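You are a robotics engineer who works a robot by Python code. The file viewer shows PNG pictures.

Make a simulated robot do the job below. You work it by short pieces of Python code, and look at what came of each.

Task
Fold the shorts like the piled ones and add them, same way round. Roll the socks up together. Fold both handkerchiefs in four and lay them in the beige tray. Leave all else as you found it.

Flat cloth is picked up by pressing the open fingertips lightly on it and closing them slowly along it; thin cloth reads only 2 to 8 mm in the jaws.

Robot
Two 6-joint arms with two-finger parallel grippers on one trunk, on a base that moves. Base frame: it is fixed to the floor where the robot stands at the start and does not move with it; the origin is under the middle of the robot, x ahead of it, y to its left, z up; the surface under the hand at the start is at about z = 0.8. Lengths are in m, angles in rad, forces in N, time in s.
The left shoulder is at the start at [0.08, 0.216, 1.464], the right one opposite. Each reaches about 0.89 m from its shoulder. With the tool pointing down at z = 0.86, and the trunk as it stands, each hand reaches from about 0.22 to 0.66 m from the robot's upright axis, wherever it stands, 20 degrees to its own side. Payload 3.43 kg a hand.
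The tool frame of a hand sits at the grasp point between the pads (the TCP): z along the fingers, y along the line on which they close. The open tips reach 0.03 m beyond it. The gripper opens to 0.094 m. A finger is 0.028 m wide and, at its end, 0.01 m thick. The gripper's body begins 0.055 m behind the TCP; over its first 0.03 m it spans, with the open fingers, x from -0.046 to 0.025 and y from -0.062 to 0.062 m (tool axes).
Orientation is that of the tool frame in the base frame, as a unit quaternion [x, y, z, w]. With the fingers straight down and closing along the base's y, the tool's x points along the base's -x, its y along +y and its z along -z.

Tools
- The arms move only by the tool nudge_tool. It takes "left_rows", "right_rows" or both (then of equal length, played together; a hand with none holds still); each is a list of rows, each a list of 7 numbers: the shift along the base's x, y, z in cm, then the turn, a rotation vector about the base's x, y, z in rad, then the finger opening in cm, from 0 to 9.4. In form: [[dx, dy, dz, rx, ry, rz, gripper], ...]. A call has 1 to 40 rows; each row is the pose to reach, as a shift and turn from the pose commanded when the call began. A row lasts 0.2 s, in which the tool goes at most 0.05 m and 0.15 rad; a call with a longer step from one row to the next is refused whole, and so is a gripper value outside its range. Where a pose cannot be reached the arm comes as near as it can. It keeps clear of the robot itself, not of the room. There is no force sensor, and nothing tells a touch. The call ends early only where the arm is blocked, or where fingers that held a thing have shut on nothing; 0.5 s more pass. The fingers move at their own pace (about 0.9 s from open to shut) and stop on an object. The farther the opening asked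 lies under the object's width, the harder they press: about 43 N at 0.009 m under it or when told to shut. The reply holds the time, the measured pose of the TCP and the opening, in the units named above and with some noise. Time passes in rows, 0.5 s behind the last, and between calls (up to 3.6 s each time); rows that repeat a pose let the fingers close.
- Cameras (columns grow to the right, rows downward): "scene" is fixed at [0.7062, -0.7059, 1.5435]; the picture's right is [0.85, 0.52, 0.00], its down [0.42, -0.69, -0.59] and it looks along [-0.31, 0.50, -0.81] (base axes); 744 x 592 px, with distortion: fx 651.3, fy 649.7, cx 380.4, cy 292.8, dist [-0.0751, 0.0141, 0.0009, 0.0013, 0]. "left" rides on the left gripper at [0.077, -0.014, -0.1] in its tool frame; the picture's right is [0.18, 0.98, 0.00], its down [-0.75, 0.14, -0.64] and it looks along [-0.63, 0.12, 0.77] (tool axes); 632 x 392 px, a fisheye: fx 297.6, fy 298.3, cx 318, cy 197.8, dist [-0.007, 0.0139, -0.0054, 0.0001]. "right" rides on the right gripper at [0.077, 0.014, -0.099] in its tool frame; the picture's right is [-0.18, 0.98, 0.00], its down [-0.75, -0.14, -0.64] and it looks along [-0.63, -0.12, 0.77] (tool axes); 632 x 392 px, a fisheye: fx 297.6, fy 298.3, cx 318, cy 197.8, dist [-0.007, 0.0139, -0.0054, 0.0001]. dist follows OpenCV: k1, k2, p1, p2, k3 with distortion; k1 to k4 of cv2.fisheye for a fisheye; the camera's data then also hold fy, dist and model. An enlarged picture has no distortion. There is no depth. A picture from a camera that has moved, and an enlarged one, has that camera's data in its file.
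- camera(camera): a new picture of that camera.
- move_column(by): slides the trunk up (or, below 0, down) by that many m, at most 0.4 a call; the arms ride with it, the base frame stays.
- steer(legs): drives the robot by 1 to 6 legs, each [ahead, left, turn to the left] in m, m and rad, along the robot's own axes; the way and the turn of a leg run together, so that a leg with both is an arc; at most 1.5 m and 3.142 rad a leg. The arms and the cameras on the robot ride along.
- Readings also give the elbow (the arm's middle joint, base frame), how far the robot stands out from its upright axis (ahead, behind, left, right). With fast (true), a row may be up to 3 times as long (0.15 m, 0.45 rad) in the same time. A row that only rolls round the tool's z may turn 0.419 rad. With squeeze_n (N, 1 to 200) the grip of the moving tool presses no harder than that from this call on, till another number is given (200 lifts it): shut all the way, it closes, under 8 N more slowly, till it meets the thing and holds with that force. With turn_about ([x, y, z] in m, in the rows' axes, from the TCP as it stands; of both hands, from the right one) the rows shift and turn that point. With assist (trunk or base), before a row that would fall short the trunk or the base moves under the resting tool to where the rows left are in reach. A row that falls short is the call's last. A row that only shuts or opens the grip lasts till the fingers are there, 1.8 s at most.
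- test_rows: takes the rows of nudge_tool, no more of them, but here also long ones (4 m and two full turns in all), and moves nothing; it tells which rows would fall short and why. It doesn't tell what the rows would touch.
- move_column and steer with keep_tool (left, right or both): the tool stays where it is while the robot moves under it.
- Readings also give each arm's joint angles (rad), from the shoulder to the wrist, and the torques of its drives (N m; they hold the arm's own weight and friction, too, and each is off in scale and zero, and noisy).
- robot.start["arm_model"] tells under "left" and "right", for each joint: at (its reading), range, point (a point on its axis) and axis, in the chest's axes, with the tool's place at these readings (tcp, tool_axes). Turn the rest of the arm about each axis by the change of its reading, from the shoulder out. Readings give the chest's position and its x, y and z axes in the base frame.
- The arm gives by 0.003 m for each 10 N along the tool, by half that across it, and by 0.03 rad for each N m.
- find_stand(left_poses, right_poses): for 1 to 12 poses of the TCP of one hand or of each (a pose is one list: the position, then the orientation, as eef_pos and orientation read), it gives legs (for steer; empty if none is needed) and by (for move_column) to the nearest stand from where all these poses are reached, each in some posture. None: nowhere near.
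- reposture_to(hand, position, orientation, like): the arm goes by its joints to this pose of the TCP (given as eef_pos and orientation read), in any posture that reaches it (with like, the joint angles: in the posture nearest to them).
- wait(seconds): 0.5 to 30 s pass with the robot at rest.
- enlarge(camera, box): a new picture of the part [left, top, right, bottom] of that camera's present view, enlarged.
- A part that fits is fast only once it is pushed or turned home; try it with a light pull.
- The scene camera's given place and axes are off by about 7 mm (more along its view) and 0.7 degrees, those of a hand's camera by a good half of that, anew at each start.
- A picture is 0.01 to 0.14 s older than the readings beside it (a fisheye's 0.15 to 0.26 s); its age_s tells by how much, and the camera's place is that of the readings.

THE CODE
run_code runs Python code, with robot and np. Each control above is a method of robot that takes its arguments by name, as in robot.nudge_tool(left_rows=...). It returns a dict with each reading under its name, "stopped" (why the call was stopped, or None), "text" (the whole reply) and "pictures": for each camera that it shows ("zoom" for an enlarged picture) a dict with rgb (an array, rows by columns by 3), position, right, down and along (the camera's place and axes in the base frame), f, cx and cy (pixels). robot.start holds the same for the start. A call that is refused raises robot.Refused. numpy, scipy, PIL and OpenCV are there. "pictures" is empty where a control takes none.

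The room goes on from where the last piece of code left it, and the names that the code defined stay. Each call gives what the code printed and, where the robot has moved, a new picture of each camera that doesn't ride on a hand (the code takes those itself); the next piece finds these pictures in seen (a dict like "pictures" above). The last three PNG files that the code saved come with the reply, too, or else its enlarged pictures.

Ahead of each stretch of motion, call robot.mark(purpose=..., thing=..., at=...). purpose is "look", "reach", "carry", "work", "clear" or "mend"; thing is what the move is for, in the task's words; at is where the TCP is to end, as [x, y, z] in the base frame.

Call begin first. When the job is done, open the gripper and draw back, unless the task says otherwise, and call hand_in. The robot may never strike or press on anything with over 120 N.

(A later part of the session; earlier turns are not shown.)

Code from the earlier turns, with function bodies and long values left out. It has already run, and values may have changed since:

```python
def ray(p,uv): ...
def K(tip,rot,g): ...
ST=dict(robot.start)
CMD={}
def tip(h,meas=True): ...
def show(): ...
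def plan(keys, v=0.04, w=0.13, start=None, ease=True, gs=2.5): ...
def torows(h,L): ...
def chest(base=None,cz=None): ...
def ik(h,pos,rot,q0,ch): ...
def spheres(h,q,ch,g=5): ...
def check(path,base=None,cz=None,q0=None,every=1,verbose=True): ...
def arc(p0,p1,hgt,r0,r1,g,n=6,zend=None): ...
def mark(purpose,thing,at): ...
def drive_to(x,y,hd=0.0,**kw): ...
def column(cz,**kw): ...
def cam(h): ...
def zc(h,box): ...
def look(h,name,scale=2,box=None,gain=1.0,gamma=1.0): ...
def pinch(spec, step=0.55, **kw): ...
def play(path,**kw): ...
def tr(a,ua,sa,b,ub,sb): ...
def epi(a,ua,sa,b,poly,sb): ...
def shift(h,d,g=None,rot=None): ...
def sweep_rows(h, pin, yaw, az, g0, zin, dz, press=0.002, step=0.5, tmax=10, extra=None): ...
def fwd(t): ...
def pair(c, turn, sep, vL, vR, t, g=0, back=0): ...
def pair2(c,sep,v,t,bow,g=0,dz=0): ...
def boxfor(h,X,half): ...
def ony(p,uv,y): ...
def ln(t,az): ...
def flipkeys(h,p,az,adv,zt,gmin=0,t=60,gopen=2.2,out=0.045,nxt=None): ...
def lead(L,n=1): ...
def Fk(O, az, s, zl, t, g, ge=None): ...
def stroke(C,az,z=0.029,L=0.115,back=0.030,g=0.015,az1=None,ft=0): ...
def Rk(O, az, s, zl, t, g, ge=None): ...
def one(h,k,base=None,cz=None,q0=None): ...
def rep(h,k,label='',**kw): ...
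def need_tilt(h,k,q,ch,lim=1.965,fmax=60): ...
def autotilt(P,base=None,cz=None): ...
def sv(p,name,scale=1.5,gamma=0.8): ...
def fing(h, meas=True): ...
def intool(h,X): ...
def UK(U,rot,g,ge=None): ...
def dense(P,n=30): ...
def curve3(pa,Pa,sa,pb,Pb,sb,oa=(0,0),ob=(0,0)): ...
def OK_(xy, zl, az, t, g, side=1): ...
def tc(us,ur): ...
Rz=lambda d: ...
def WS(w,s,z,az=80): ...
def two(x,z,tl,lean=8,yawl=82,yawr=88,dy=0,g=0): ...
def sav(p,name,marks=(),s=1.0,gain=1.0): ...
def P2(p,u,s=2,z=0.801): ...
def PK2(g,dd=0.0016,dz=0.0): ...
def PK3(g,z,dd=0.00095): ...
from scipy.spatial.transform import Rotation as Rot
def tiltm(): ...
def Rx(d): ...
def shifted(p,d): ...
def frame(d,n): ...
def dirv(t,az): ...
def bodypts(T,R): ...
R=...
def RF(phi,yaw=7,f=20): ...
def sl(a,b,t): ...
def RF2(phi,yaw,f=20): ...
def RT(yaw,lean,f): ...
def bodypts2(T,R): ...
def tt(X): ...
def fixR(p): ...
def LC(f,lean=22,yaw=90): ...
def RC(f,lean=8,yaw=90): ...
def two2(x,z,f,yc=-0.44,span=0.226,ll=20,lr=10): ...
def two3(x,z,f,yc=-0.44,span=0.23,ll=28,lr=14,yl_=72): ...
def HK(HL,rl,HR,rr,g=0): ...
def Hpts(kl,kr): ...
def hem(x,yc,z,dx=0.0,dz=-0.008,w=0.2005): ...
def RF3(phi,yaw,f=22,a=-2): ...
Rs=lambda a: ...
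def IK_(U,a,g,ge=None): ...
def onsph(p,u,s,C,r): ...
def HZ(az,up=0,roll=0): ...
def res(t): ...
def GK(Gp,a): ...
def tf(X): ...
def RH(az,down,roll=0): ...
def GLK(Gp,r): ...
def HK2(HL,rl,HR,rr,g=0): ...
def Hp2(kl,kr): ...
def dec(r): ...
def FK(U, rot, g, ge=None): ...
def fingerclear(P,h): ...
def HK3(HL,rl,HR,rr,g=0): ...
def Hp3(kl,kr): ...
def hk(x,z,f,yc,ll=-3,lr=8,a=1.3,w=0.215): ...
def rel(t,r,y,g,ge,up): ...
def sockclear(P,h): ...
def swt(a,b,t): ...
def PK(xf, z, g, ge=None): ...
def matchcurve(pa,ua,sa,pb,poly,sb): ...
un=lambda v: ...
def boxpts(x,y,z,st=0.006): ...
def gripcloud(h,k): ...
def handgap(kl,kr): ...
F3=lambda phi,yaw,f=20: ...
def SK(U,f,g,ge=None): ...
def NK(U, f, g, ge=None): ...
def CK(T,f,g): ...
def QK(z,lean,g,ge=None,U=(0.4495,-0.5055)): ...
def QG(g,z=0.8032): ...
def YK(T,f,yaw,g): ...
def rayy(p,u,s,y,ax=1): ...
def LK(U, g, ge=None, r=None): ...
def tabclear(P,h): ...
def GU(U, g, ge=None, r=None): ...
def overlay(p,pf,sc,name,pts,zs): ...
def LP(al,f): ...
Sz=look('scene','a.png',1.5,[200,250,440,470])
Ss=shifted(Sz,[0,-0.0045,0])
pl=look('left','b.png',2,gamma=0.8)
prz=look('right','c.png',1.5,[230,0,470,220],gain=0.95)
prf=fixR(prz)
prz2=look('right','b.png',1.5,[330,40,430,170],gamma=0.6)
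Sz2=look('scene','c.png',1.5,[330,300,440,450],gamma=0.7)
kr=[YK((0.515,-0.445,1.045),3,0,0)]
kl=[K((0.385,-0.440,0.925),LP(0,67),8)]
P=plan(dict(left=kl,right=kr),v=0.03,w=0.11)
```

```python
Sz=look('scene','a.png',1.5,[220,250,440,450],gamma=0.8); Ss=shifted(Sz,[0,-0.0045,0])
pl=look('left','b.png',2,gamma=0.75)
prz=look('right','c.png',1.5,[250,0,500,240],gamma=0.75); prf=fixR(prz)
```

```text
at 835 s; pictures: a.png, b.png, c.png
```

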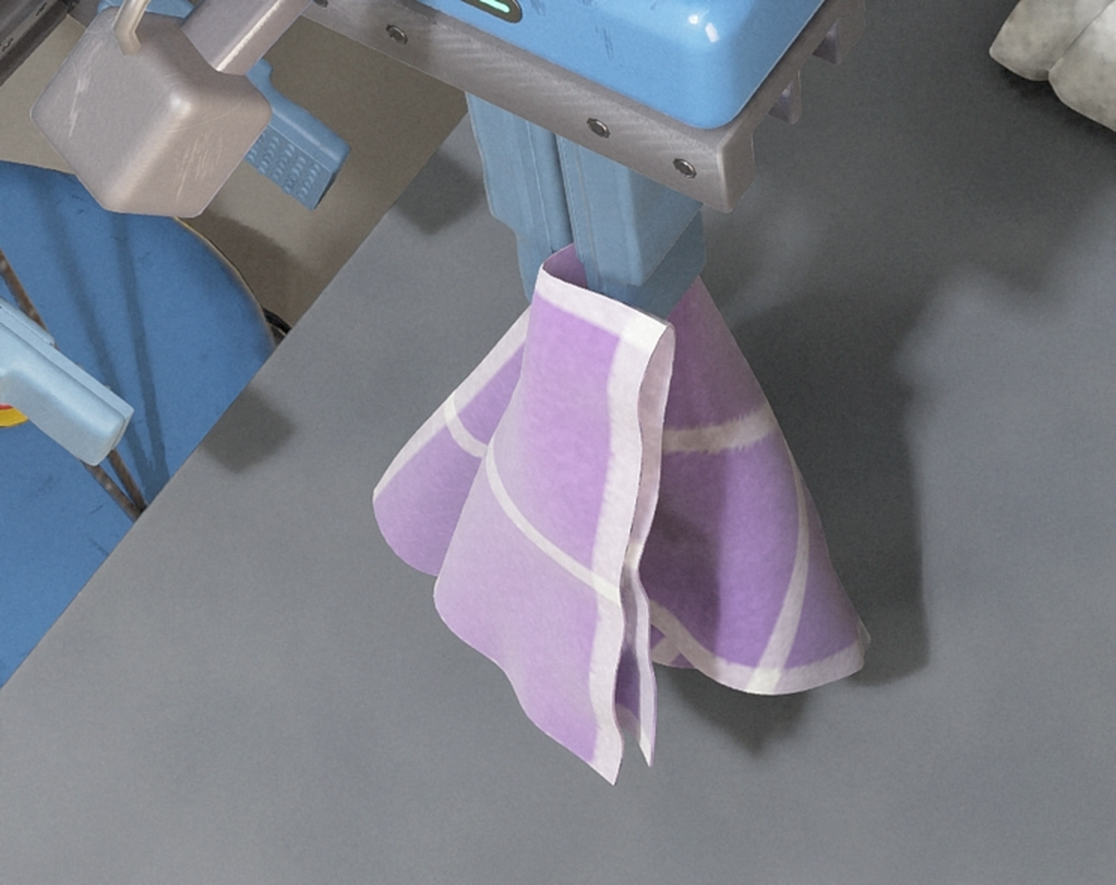

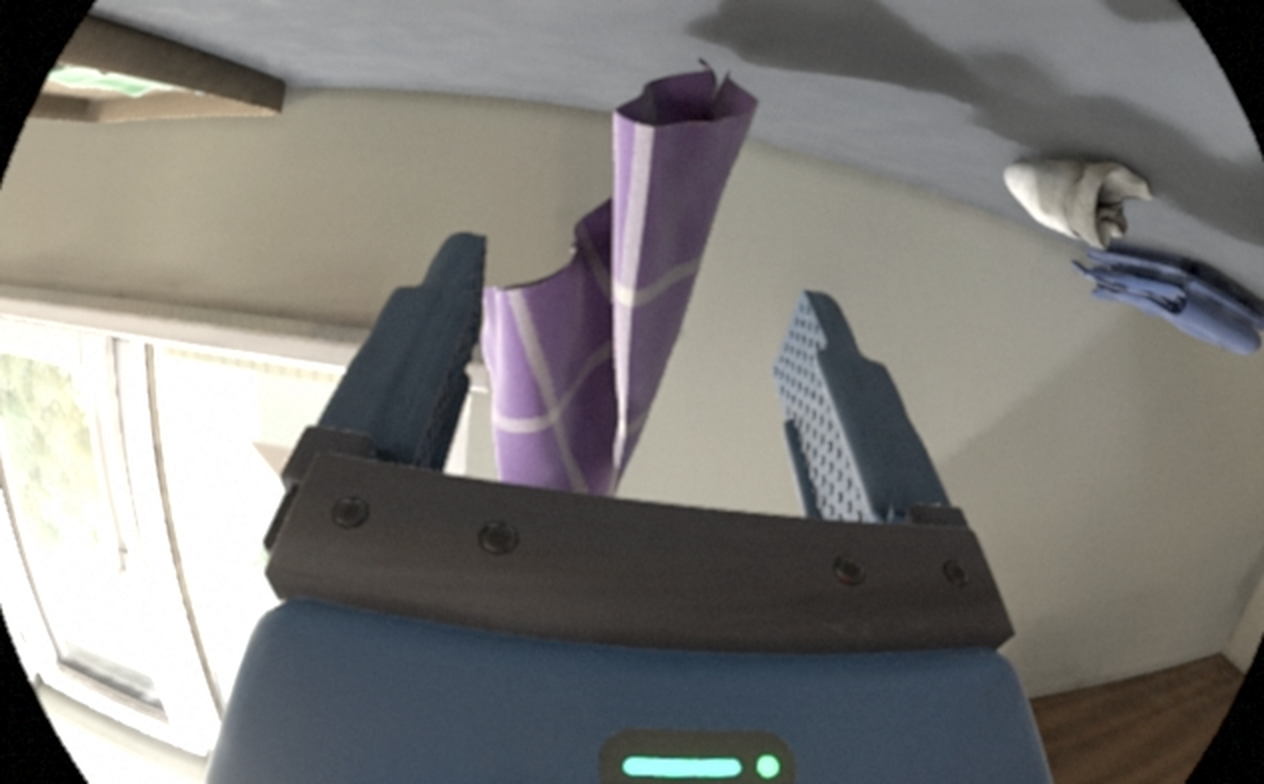

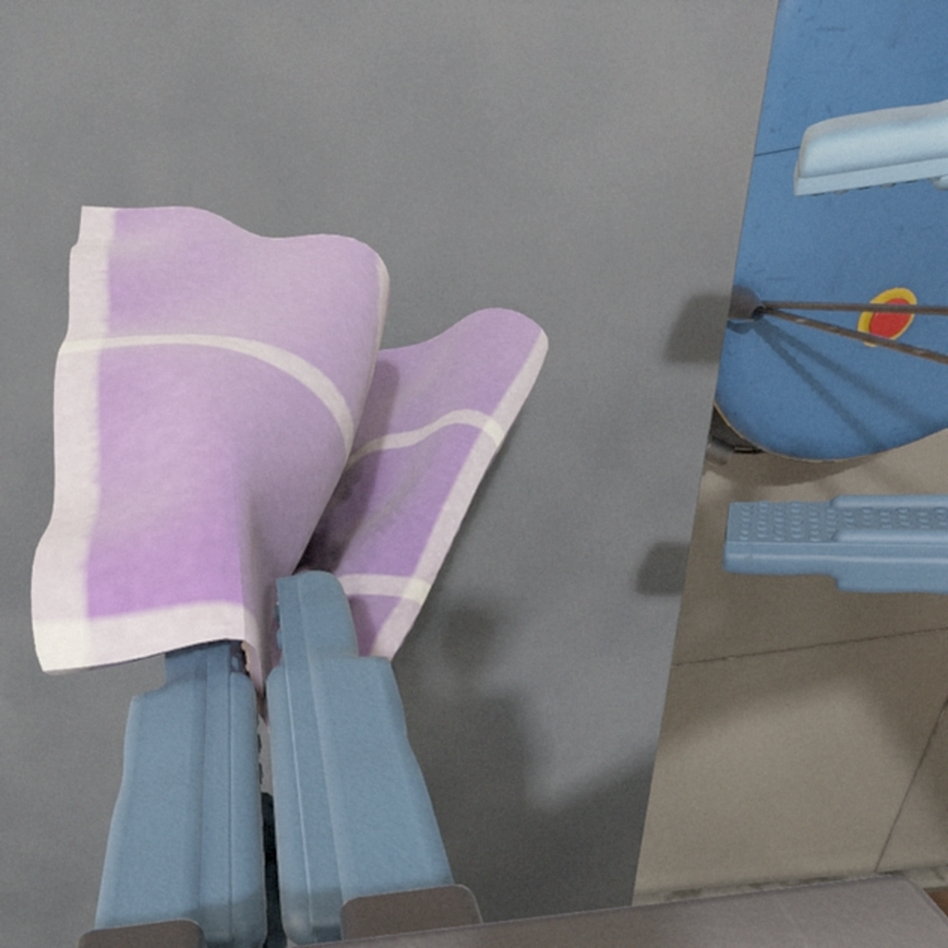

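```python
plz=look('left','a.png',1.5,[280,15,400,175],gamma=0.6)
prz2=look('right','b.png',1.5,[335,60,415,160],gamma=0.9); prf2=fixR(prz2)
print('tube end',tr(pl,(645,125),2,prf,(541,338),1.5),tr(pl,(645,125),2,Ss,(377,497),1.5),'quarter',tr(pl,(624,296),2,prf,(495,432),1.5),tr(pl,(624,296),2,Ss,(447,403),1.5))
print(plz['position'])
```

```text
tube end (array([ 0.4263, -0.4439,  0.8725]), np.float64(0.001)) (array([ 0.4256, -0.4436,  0.8726]), np.float64(0.0007)) quarter (array([ 0.4517, -0.4384,  0.9313]), np.float64(0.0001)) (array([ 0.4501, -0.4377,  0.9316]), np.float64(0.0008))
[ 0.2359 -0.4541  0.9047]
at 839 s; pictures: a.png, b.png
```

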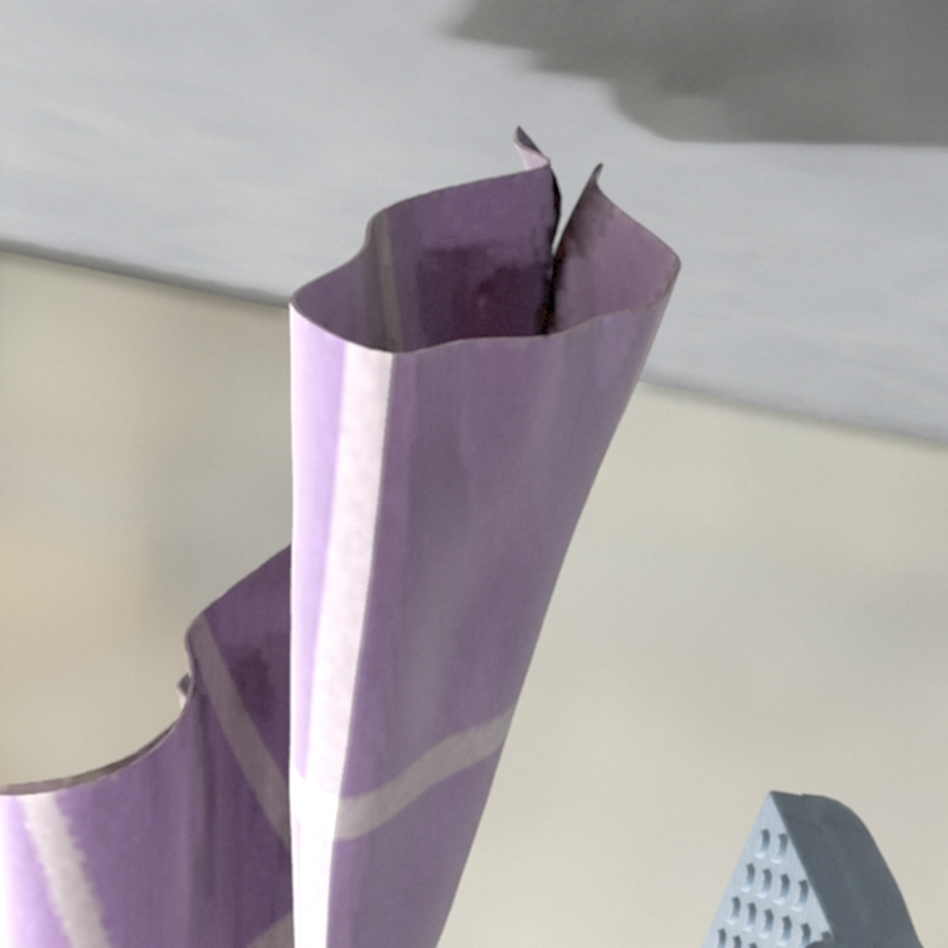

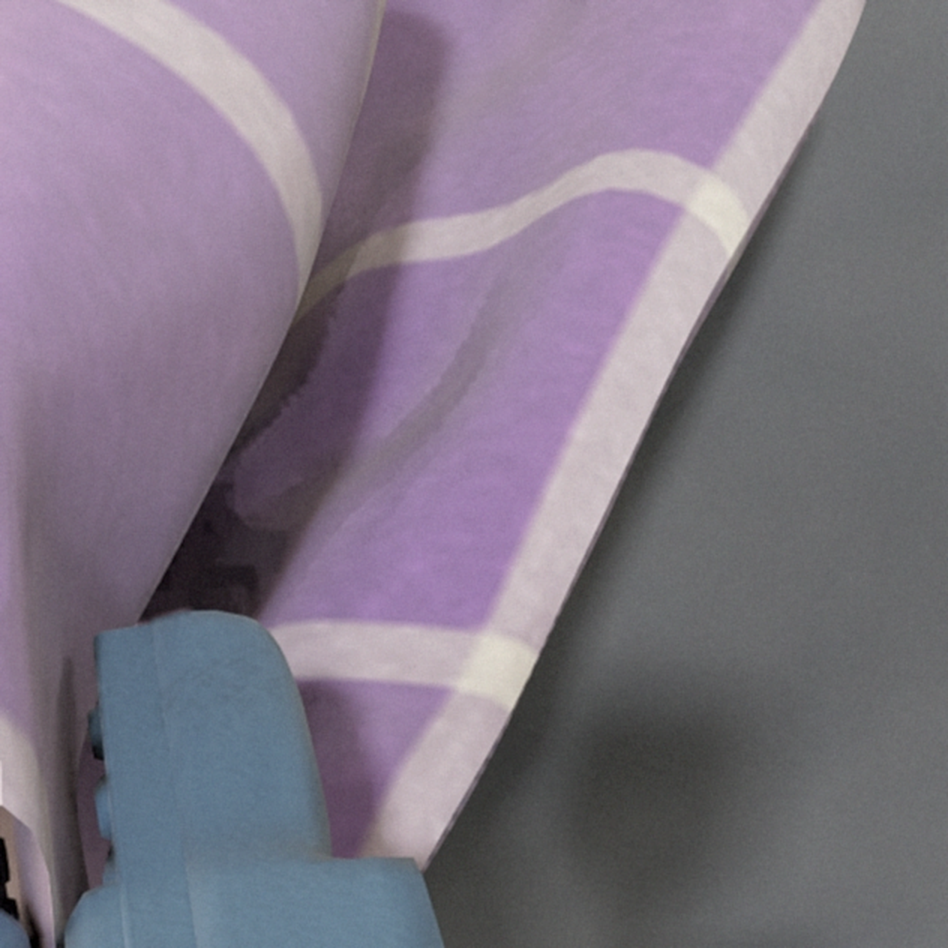

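```python
T0=tip('right'); T1=np.array([0.505,-0.425,1.046]); Y=Rz(-20)
mv=lambda X: T1+Y.apply(np.array(X)-T0)
E=mv((0.426,-0.443,0.8725)); Q=mv((0.451,-0.4375,0.9314)); t_=un(Q-E)
d0=Y.apply([np.cos(np.radians(20)),np.sin(np.radians(20)),0]); d_=un(d0-(d0@t_)*t_)
rP=Rot.from_matrix(np.column_stack([-t_,np.cross(d_,-t_),d_])); print(E,t_,d_,(rP*LP(0,67).inv()).magnitude())
Tp=E+0.032*t_+0.030*d_+0.002*rP.apply([0,1,0])
kl=[K(Tp-0.05*d_,rP,7.0),K(Tp,rP,6.0)]; kr=[YK(T1,3,-20,0)]*2
P=plan(dict(left=kl,right=kr),v=0.014,w=0.07); print(len(P['left'])); q=check(P,every=3)
print([round(handgap(a,b),3) for a,b in zip(P['left'],P['right'])][::2], gripcloud('left',kl[-1])[:,2].min())
mark('mend','purple handkerchief',kl[-1][0])
print(play(P)); show()
Sz=look('scene','a.png',1.5,[220,230,440,430],gamma=0.8); Ss=shifted(Sz,[0,-0.0045,0])
plz=look('left','b.png',1.5,[220,10,440,240],gamma=0.65)
prz=look('right','c.png',1.5,[310,40,470,200],gamma=0.85); prf=fixR(prz)
```

```text
[ 0.4224 -0.3926  0.8725] [ 0.3951 -0.0527  0.9171] [ 0.9186  0.0226 -0.3944] 0.05755509258380567
10
 0 | l [-0.87 -0.02  1.30 -1.29 -0.84  1.61] e0.000 wall0.426 sill0.39 tab9.000 | r [-0.33  0.65  1.15 -0.02 -1.75 -1.23] e0.000 wall0.240 sill0.20 tab0.321 | gap 0.151
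 3 | l [-0.77 -0.05  1.29 -1.32 -0.75  1.58] e0.000 wall0.409 sill0.38 tab9.000 | r [-0.36  0.65  1.16 -0.03 -1.76 -1.00] e0.000 wall0.248 sill0.21 tab0.322 | gap 0.151
 6 | l [-0.70  0.01  1.19 -1.38 -0.68  1.60] e0.000 wall0.383 sill0.36 tab0.114 | r [-0.37  0.65  1.16 -0.03 -1.77 -0.88] e0.000 wall0.251 sill0.22 tab0.322 | gap 0.146
 9 | l [-0.64  0.12  1.01 -1.49 -0.61  1.71] e0.000 wall0.350 sill0.34 tab0.099 | r [-0.37  0.65  1.16 -0.03 -1.77 -0.88] e0.000 wall0.251 sill0.22 tab0.322 | gap 0.129
[0.153, 0.146, 0.142, 0.135, 0.118] 0.8355227589163474
True
left tip [ 0.4629 -0.3914  0.8907] err mm [0.3 0.2 0.6] rot 0.008 open 0.0616 q [-0.639, 0.106, 0.0, 1.033, -1.459, -0.614, 1.682] tau [-1.05, 9.91, 0.98, 8.85, -0.54, -0.27, 0.07]
right tip [ 0.5045 -0.4254  1.0468] err mm [-0.5 -0.4  0.8] rot 0.004 open 0.0061 q [-0.367, 0.639, 0.0, 1.18, -0.033, -1.78, -0.876] tau [0.25, 17.0, -0.07, 4.86, -0.06, 0.14, -0.13]
t 841.8 base [-0.1152, -0.3993, -0.014] chest [-0.1118, -0.3996, 1.508]
at 844 s; pictures: scene, a.png, b.png, c.png
```

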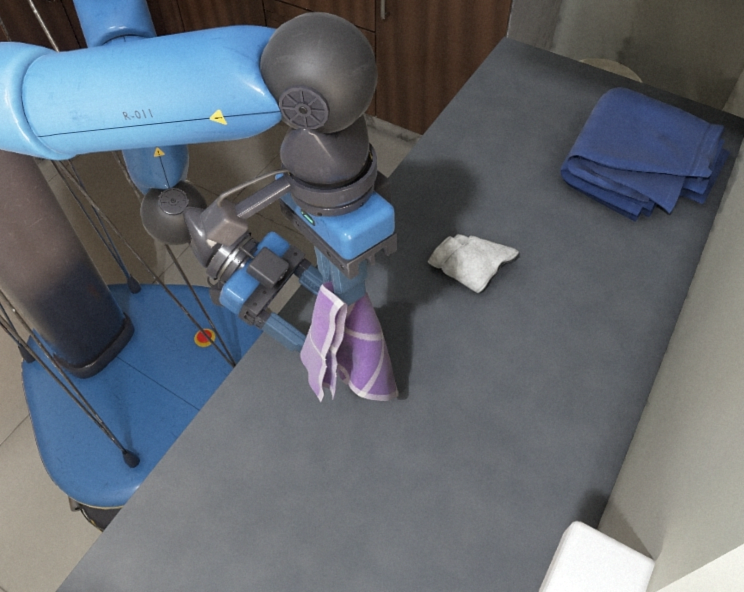

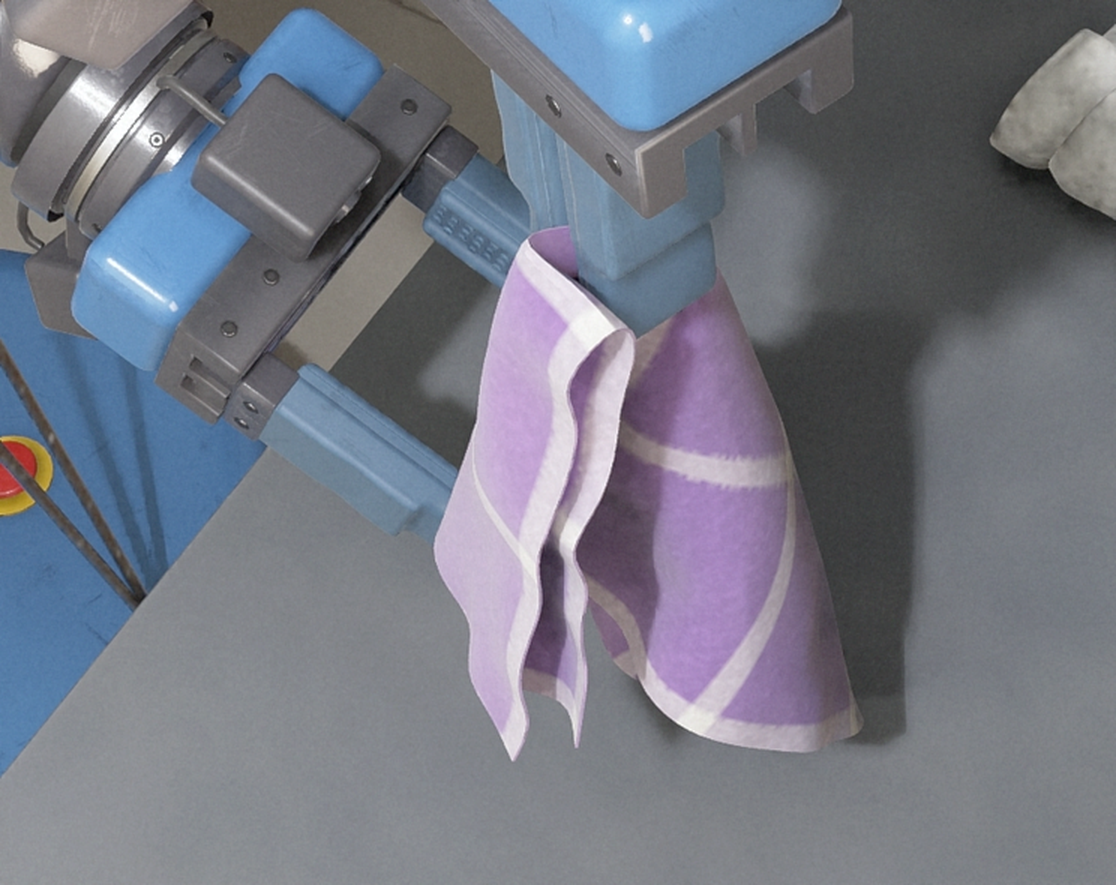

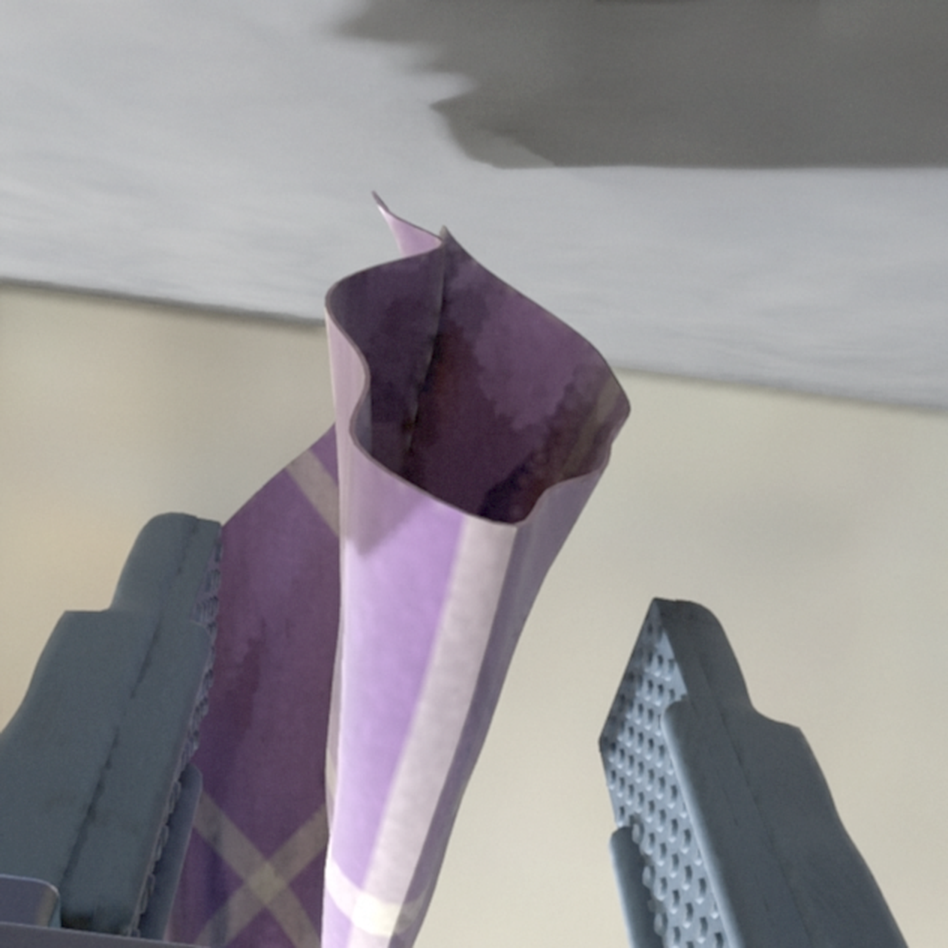

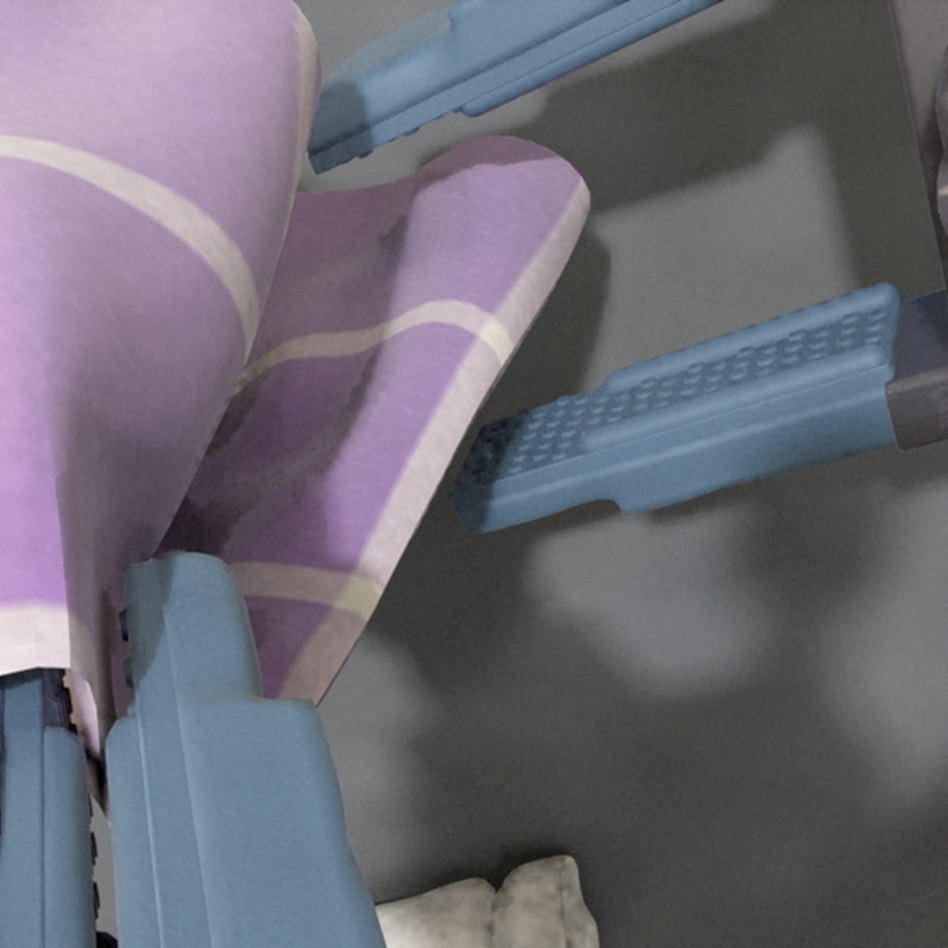

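```python
E1,_=tr(plz,(512,524),1.5,prf,(588,200),1.5); Q1,_=tr(plz,(385,915),1.5,prf,(497,343),1.5)
rl=R.from_quat(ST['left_orientation']); Tl=tip('left'); loc=lambda X: rl.inv().apply(np.array(X)-Tl)
print('end',E1,np.round(loc(E1),4),'quarter',Q1,np.round(loc(Q1),4))
t1=un(Q1-E1); o=np.array(plz['position'])
def onplane(u):
    d=ray(plz,np.array(u)/1.5); d=d if np.ndim(d)==1 else d[1]; return o+d*((E1-o)@t1)/(d@t1)
A=[(512,524),(490,520),(465,512),(420,490),(365,458),(350,432),(368,375),(345,335),(326,305),(360,270),(440,245),(373,192)]
Bc=[(512,524),(530,512),(545,490),(590,475),(608,455),(614,430),(629,405),(600,350),(500,280),(445,228)]
for C in (A,Bc):
    X=np.array([onplane(u) for u in C]); s=np.r_[0,np.cumsum(np.linalg.norm(np.diff(X,axis=0),axis=1))]
    print([(round(loc(x)[1]*1000),round(loc(x)[2]*1000),round(k*1000)) for x,k in zip(X,s)])
```

```text
end [ 0.4225 -0.3861  0.8722] [ 0.0334  0.0041 -0.0295] quarter [ 0.4494 -0.3924  0.9289] [-0.0296  0.0011 -0.0277]
[(4, -29, 0), (2, -30, 2), (-1, -29, 5), (-6, -26, 11), (-12, -22, 19), (-14, -16, 25), (-13, 3, 44), (-16, 16, 57), (-20, 27, 69), (-16, 49, 91), (-3, 78, 123), (-16, 106, 154)]
[(4, -29, 0), (6, -26, 4), (9, -19, 11), (15, -12, 21), (18, -4, 29), (20, 5, 39), (24, 17, 51), (23, 39, 73), (8, 65, 103), (-1, 92, 132)]
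at 844 s; pictures: none, as the robot has not moved
```

```python
yv=rP.apply([0,1,0]); rP2=Rot.from_rotvec(-np.radians(10)*t_)*rP; print(rP2.apply([0,0,1]))
Tq=Tp+0.003*yv-0.003*d_
kl=[K(Tq+0.001*d_,rP2,4.0),K(Tq,rP2,1.6),K(Tq-0.001*d_,rP2,0),K(Tq-0.003*d_,rP2,0)]
P=plan(dict(left=kl),v=[0.01,0.01,0.01,0.001],w=0.06,gs=0.7,ease=False); print(len(P['left']))
mark('mend','purple handkerchief',kl[-1][0])
print(play(P)); show()
plz=look('left','b.png',1.5,[220,10,440,240],gamma=0.65)
prz=look('right','c.png',1.5,[310,40,470,200],gamma=0.85); prf=fixR(prz)
```

```text
[ 0.9047 -0.1511 -0.3984]
11
True
left tip [ 0.4569 -0.3884  0.893 ] err mm [-0.2  0.4  0.4] rot 0.006 open 0.0063 q [-0.536, 0.017, 0.0, 1.15, -1.459, -0.351, 1.627] tau [-1.1, 8.85, 1.08, 8.43, -0.4, -0.04, 0.21]
right tip [ 0.5045 -0.4253  1.0469] err mm [-0.5 -0.3  0.9] rot 0.004 open 0.0061 q [-0.367, 0.639, 0.0, 1.18, -0.033, -1.78, -0.876] tau [-0.02, 16.66, -0.3, 4.82, -0.1, 0.13, -0.14]
t 848.1 base [-0.1152, -0.3993, -0.014] chest [-0.1119, -0.3995, 1.508]
at 849 s; pictures: scene, b.png, c.png
```

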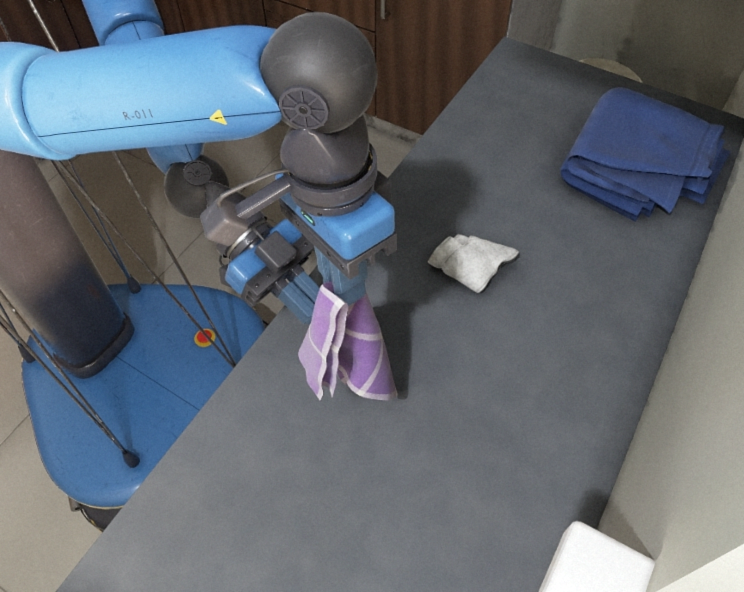

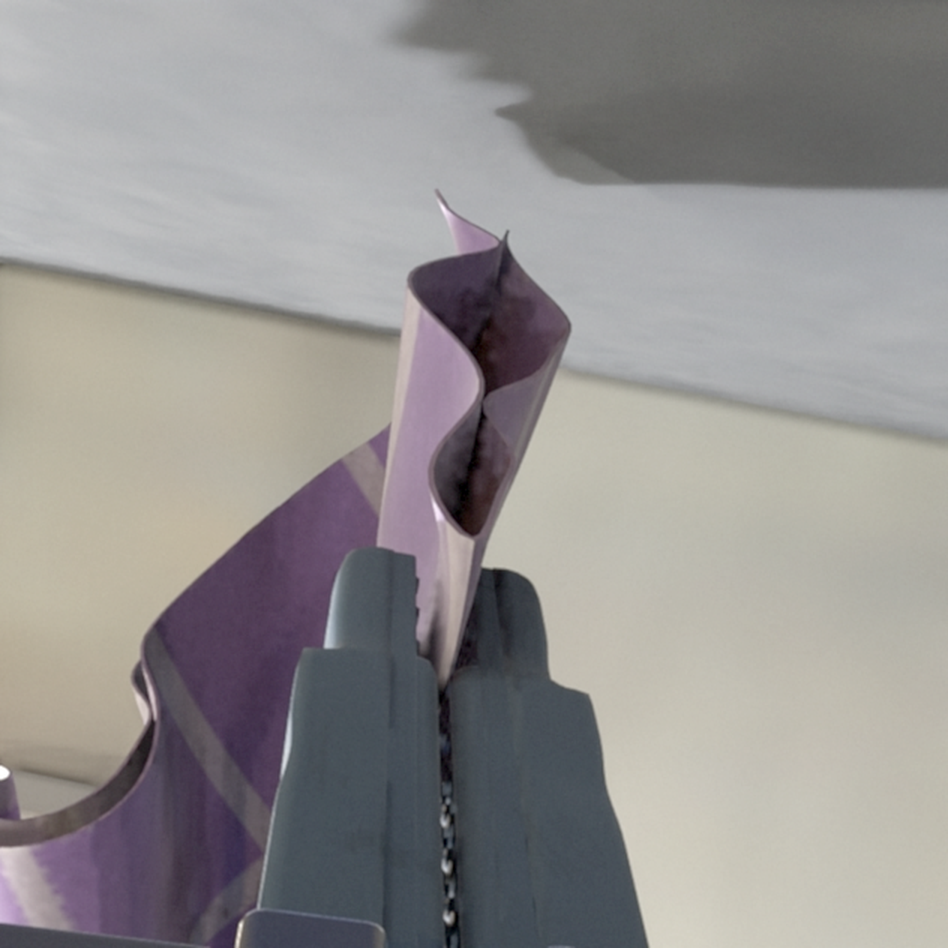

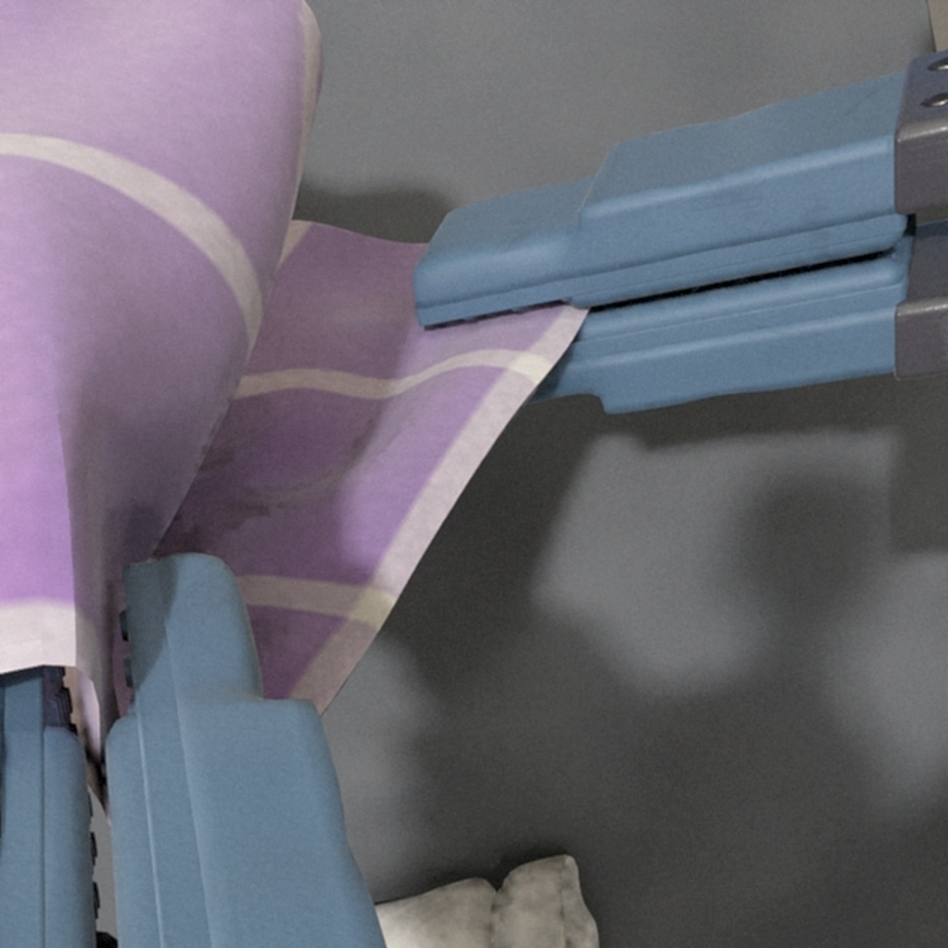

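```python
rR0=CMD['right'][1]; rR1=RC(2,0,90); rL0=CMD['left'][1]; rL1=Rz(-90)*RT(0,0,0); rL1=fwd(2)*rL1
hR=lambda T,r: np.array(T)+r.apply([0.012,0,-0.026]); hL=lambda T,r: np.array(T)+r.apply([0,0,-0.026])
A0=hR(tip('right',False),rR0); B0=hL(tip('left',False),rL0); c0=B0-A0; print(A0,B0,np.linalg.norm(c0))
A1=hR((0.50,-0.565,0.985),rR1)
kl=[];kr=[]
for s in (0.25,0.5,0.75,1.0):
    rr=sl(rR0,rR1,s); rl=sl(rL0,rL1,s)
    A_=A0+(A1-A0)*np.array([s,s,s**1.6]); ax=np.cross(un(c0),[0,1,0]); an=np.arccos(un(c0)[1])
    c=Rot.from_rotvec(un(ax)*an*s).apply(un(c0))*(np.linalg.norm(c0)*(1-s)+0.186*s-0.006*np.sin(np.pi*s))
    kr.append(K(A_-rr.apply([0.012,0,-0.026]),rr,0)); kl.append(K(A_+c-rl.apply([0,0,-0.026]),rl,0))
    print(s,np.round(A_,3),np.round(A_+c,3),'angle tube/chord %.0f'%np.degrees(np.arccos(rl.apply([1,0,0])@un(c))))
P=plan(dict(left=kl,right=kr),v=0.02,w=0.10); print(len(P['left'])); q=check(P,every=2)
print([round(handgap(a,b),3) for a,b in zip(P['left'],P['right'])][::2]); print(robot.test_rows(left_rows=torows('left',P['left']),right_rows=torows('right',P['right']))['text'])
```

```text
[ 0.4996 -0.4358  1.072 ] [ 0.4336 -0.3849  0.903 ] 0.1884414289629647
0.25 [ 0.499 -0.471  1.065] [ 0.444 -0.368  0.924] angle tube/chord 14
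0.5 [ 0.499 -0.506  1.052] [ 0.46  -0.362  0.95 ] angle tube/chord 14
0.75 [ 0.499 -0.542  1.033] [ 0.478 -0.369  0.979] angle tube/chord 9
code479:11: RuntimeWarning: invalid value encountered in arccos
  print(s,np.round(A_,3),np.round(A_+c,3),'angle tube/chord %.0f'%np.degrees(np.arccos(rl.apply([1,0,0])@un(c))))
1.0 [ 0.499 -0.577  1.011] [ 0.499 -0.391  1.011] angle tube/chord nan
19
 0 | l [-0.51  0.02  1.17 -1.32 -0.31  1.44] e0.000 wall0.353 sill0.36 tab0.108 | r [-0.36  0.65  1.16 -0.03 -1.77 -0.89] e0.000 wall0.251 sill0.21 tab0.322 | gap 0.133
 2 | l [-0.42 -0.00  1.30 -0.45 -0.30  0.40] e0.000 wall0.349 sill0.35 tab0.123 | r [-0.33  0.63  1.19 -0.03 -1.78 -0.96] e0.000 wall0.251 sill0.21 tab0.319 | gap 0.125
 4 | l [-0.35  0.01  1.38 -0.01 -0.48 -0.20] e0.000 wall0.345 sill0.35 tab0.138 | r [-0.30  0.61  1.21 -0.03 -1.78 -1.02] e0.000 wall0.251 sill0.20 tab0.315 | gap 0.121
 6 | l [-0.31  0.05  1.43  0.13 -0.70 -0.48] e0.000 wall0.339 sill0.34 tab0.131 | r [-0.28  0.59  1.22 -0.02 -1.77 -1.09] e0.000 wall0.251 sill0.20 tab0.310 | gap 0.118
 8 | l [-0.28  0.11  1.45  0.17 -0.92 -0.65] e0.000 wall0.333 sill0.34 tab0.161 | r [-0.25  0.58  1.23 -0.02 -1.77 -1.16] e0.000 wall0.251 sill0.20 tab0.304 | gap 0.114
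10 | l [-0.27  0.20  1.42  0.16 -1.12 -0.79] e0.000 wall0.325 sill0.33 tab0.192 | r [-0.22  0.56  1.23 -0.02 -1.75 -1.22] e0.000 wall0.251 sill0.19 tab0.297 | gap 0.107
12 | l [-0.28  0.30  1.37  0.13 -1.29 -0.90] e0.000 wall0.304 sill0.31 tab0.211 | r [-0.19  0.55  1.23 -0.01 -1.74 -1.29] e0.000 wall0.251 sill0.19 tab0.289 | gap 0.097
14 | l [-0.30  0.40  1.28  0.09 -1.43 -1.01] e0.000 wall0.284 sill0.28 tab0.229 | r [-0.16  0.54  1.22 -0.01 -1.72 -1.36] e0.000 wall0.251 sill0.19 tab0.280 | gap 0.086
16 | l [-0.33  0.53  1.14  0.04 -1.54 -1.12] e0.000 wall0.266 sill0.26 tab0.248 | r [-0.13  0.53  1.20 -0.01 -1.69 -1.42] e0.000 wall0.252 sill0.19 tab0.270 | gap 0.076
18 | l [-0.36  0.63  1.00 -0.01 -1.60 -1.20] e0.000 wall0.252 sill0.23 tab0.262 | r [-0.11  0.52  1.19 -0.00 -1.67 -1.48] e0.000 wall0.252 sill0.19 tab0.262 | gap 0.070
[0.119, 0.111, 0.103, 0.097, 0.095, 0.089, 0.078, 0.072, 0.069, 0.068]
every row is in reach
at 853 s; pictures: scene
```

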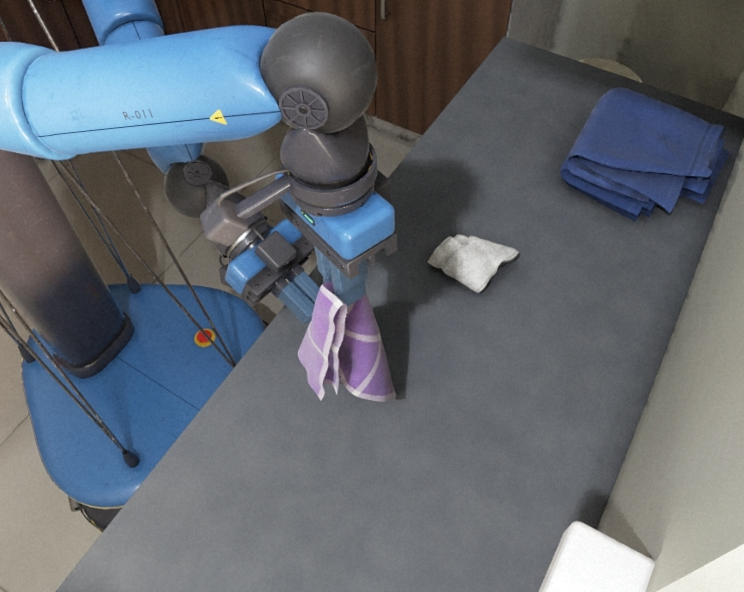

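```python
P=plan(dict(left=kl,right=kr),v=[0.0055,0.02,0.02,0.02],w=0.11); print(len(P['left']))
mark('mend','purple handkerchief',kl[-1][0])
print(play(P)); show()
```

```text
20
True
left tip [ 0.4998 -0.3903  0.985 ] err mm [-0.2  0.7  0. ] rot 0.006 open 0.0061 q [-0.361, 0.623, 0.0, 1.016, -0.012, -1.611, -1.199] tau [-0.78, 19.44, 1.18, 8.68, 0.01, 0.08, 0.15]
right tip [ 0.4993 -0.5649  0.9857] err mm [-0.7  0.1  0.7] rot 0.007 open 0.0061 q [-0.108, 0.508, 0.0, 1.213, 0.002, -1.686, -1.471] tau [0.12, 14.92, -0.21, 4.91, -0.16, 0.13, -0.12]
t 857.6 base [-0.1152, -0.3993, -0.014] chest [-0.1119, -0.3993, 1.508]
at 858 s; pictures: scene
```

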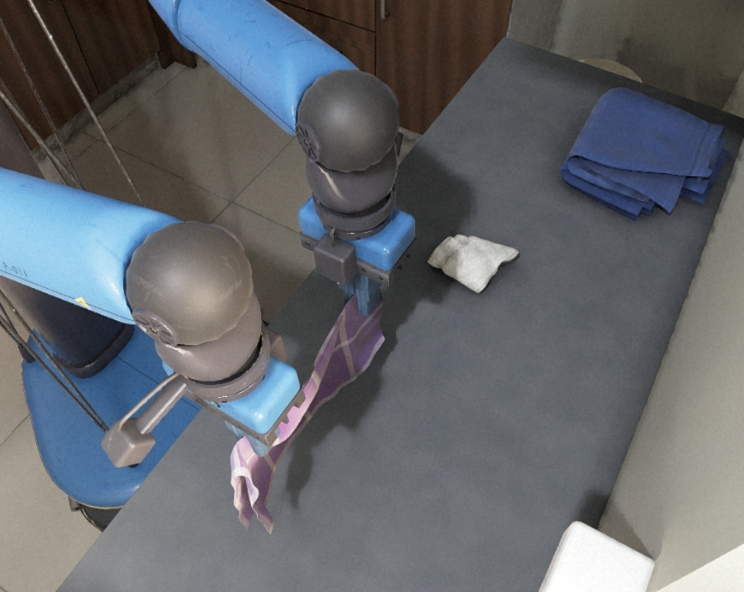

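```python
Sz=look('scene','a.png',1.5,[180,270,440,530],gamma=0.9); Ss=shifted(Sz,[0,-0.0045,0])
plz=look('left','b.png',1.5,[190,0,450,250],gamma=0.75)
prz=look('right','c.png',1.5,[200,0,460,250],gamma=0.85); prf=fixR(prz)
```

```text
at 861 s; pictures: a.png, b.png, c.png
```

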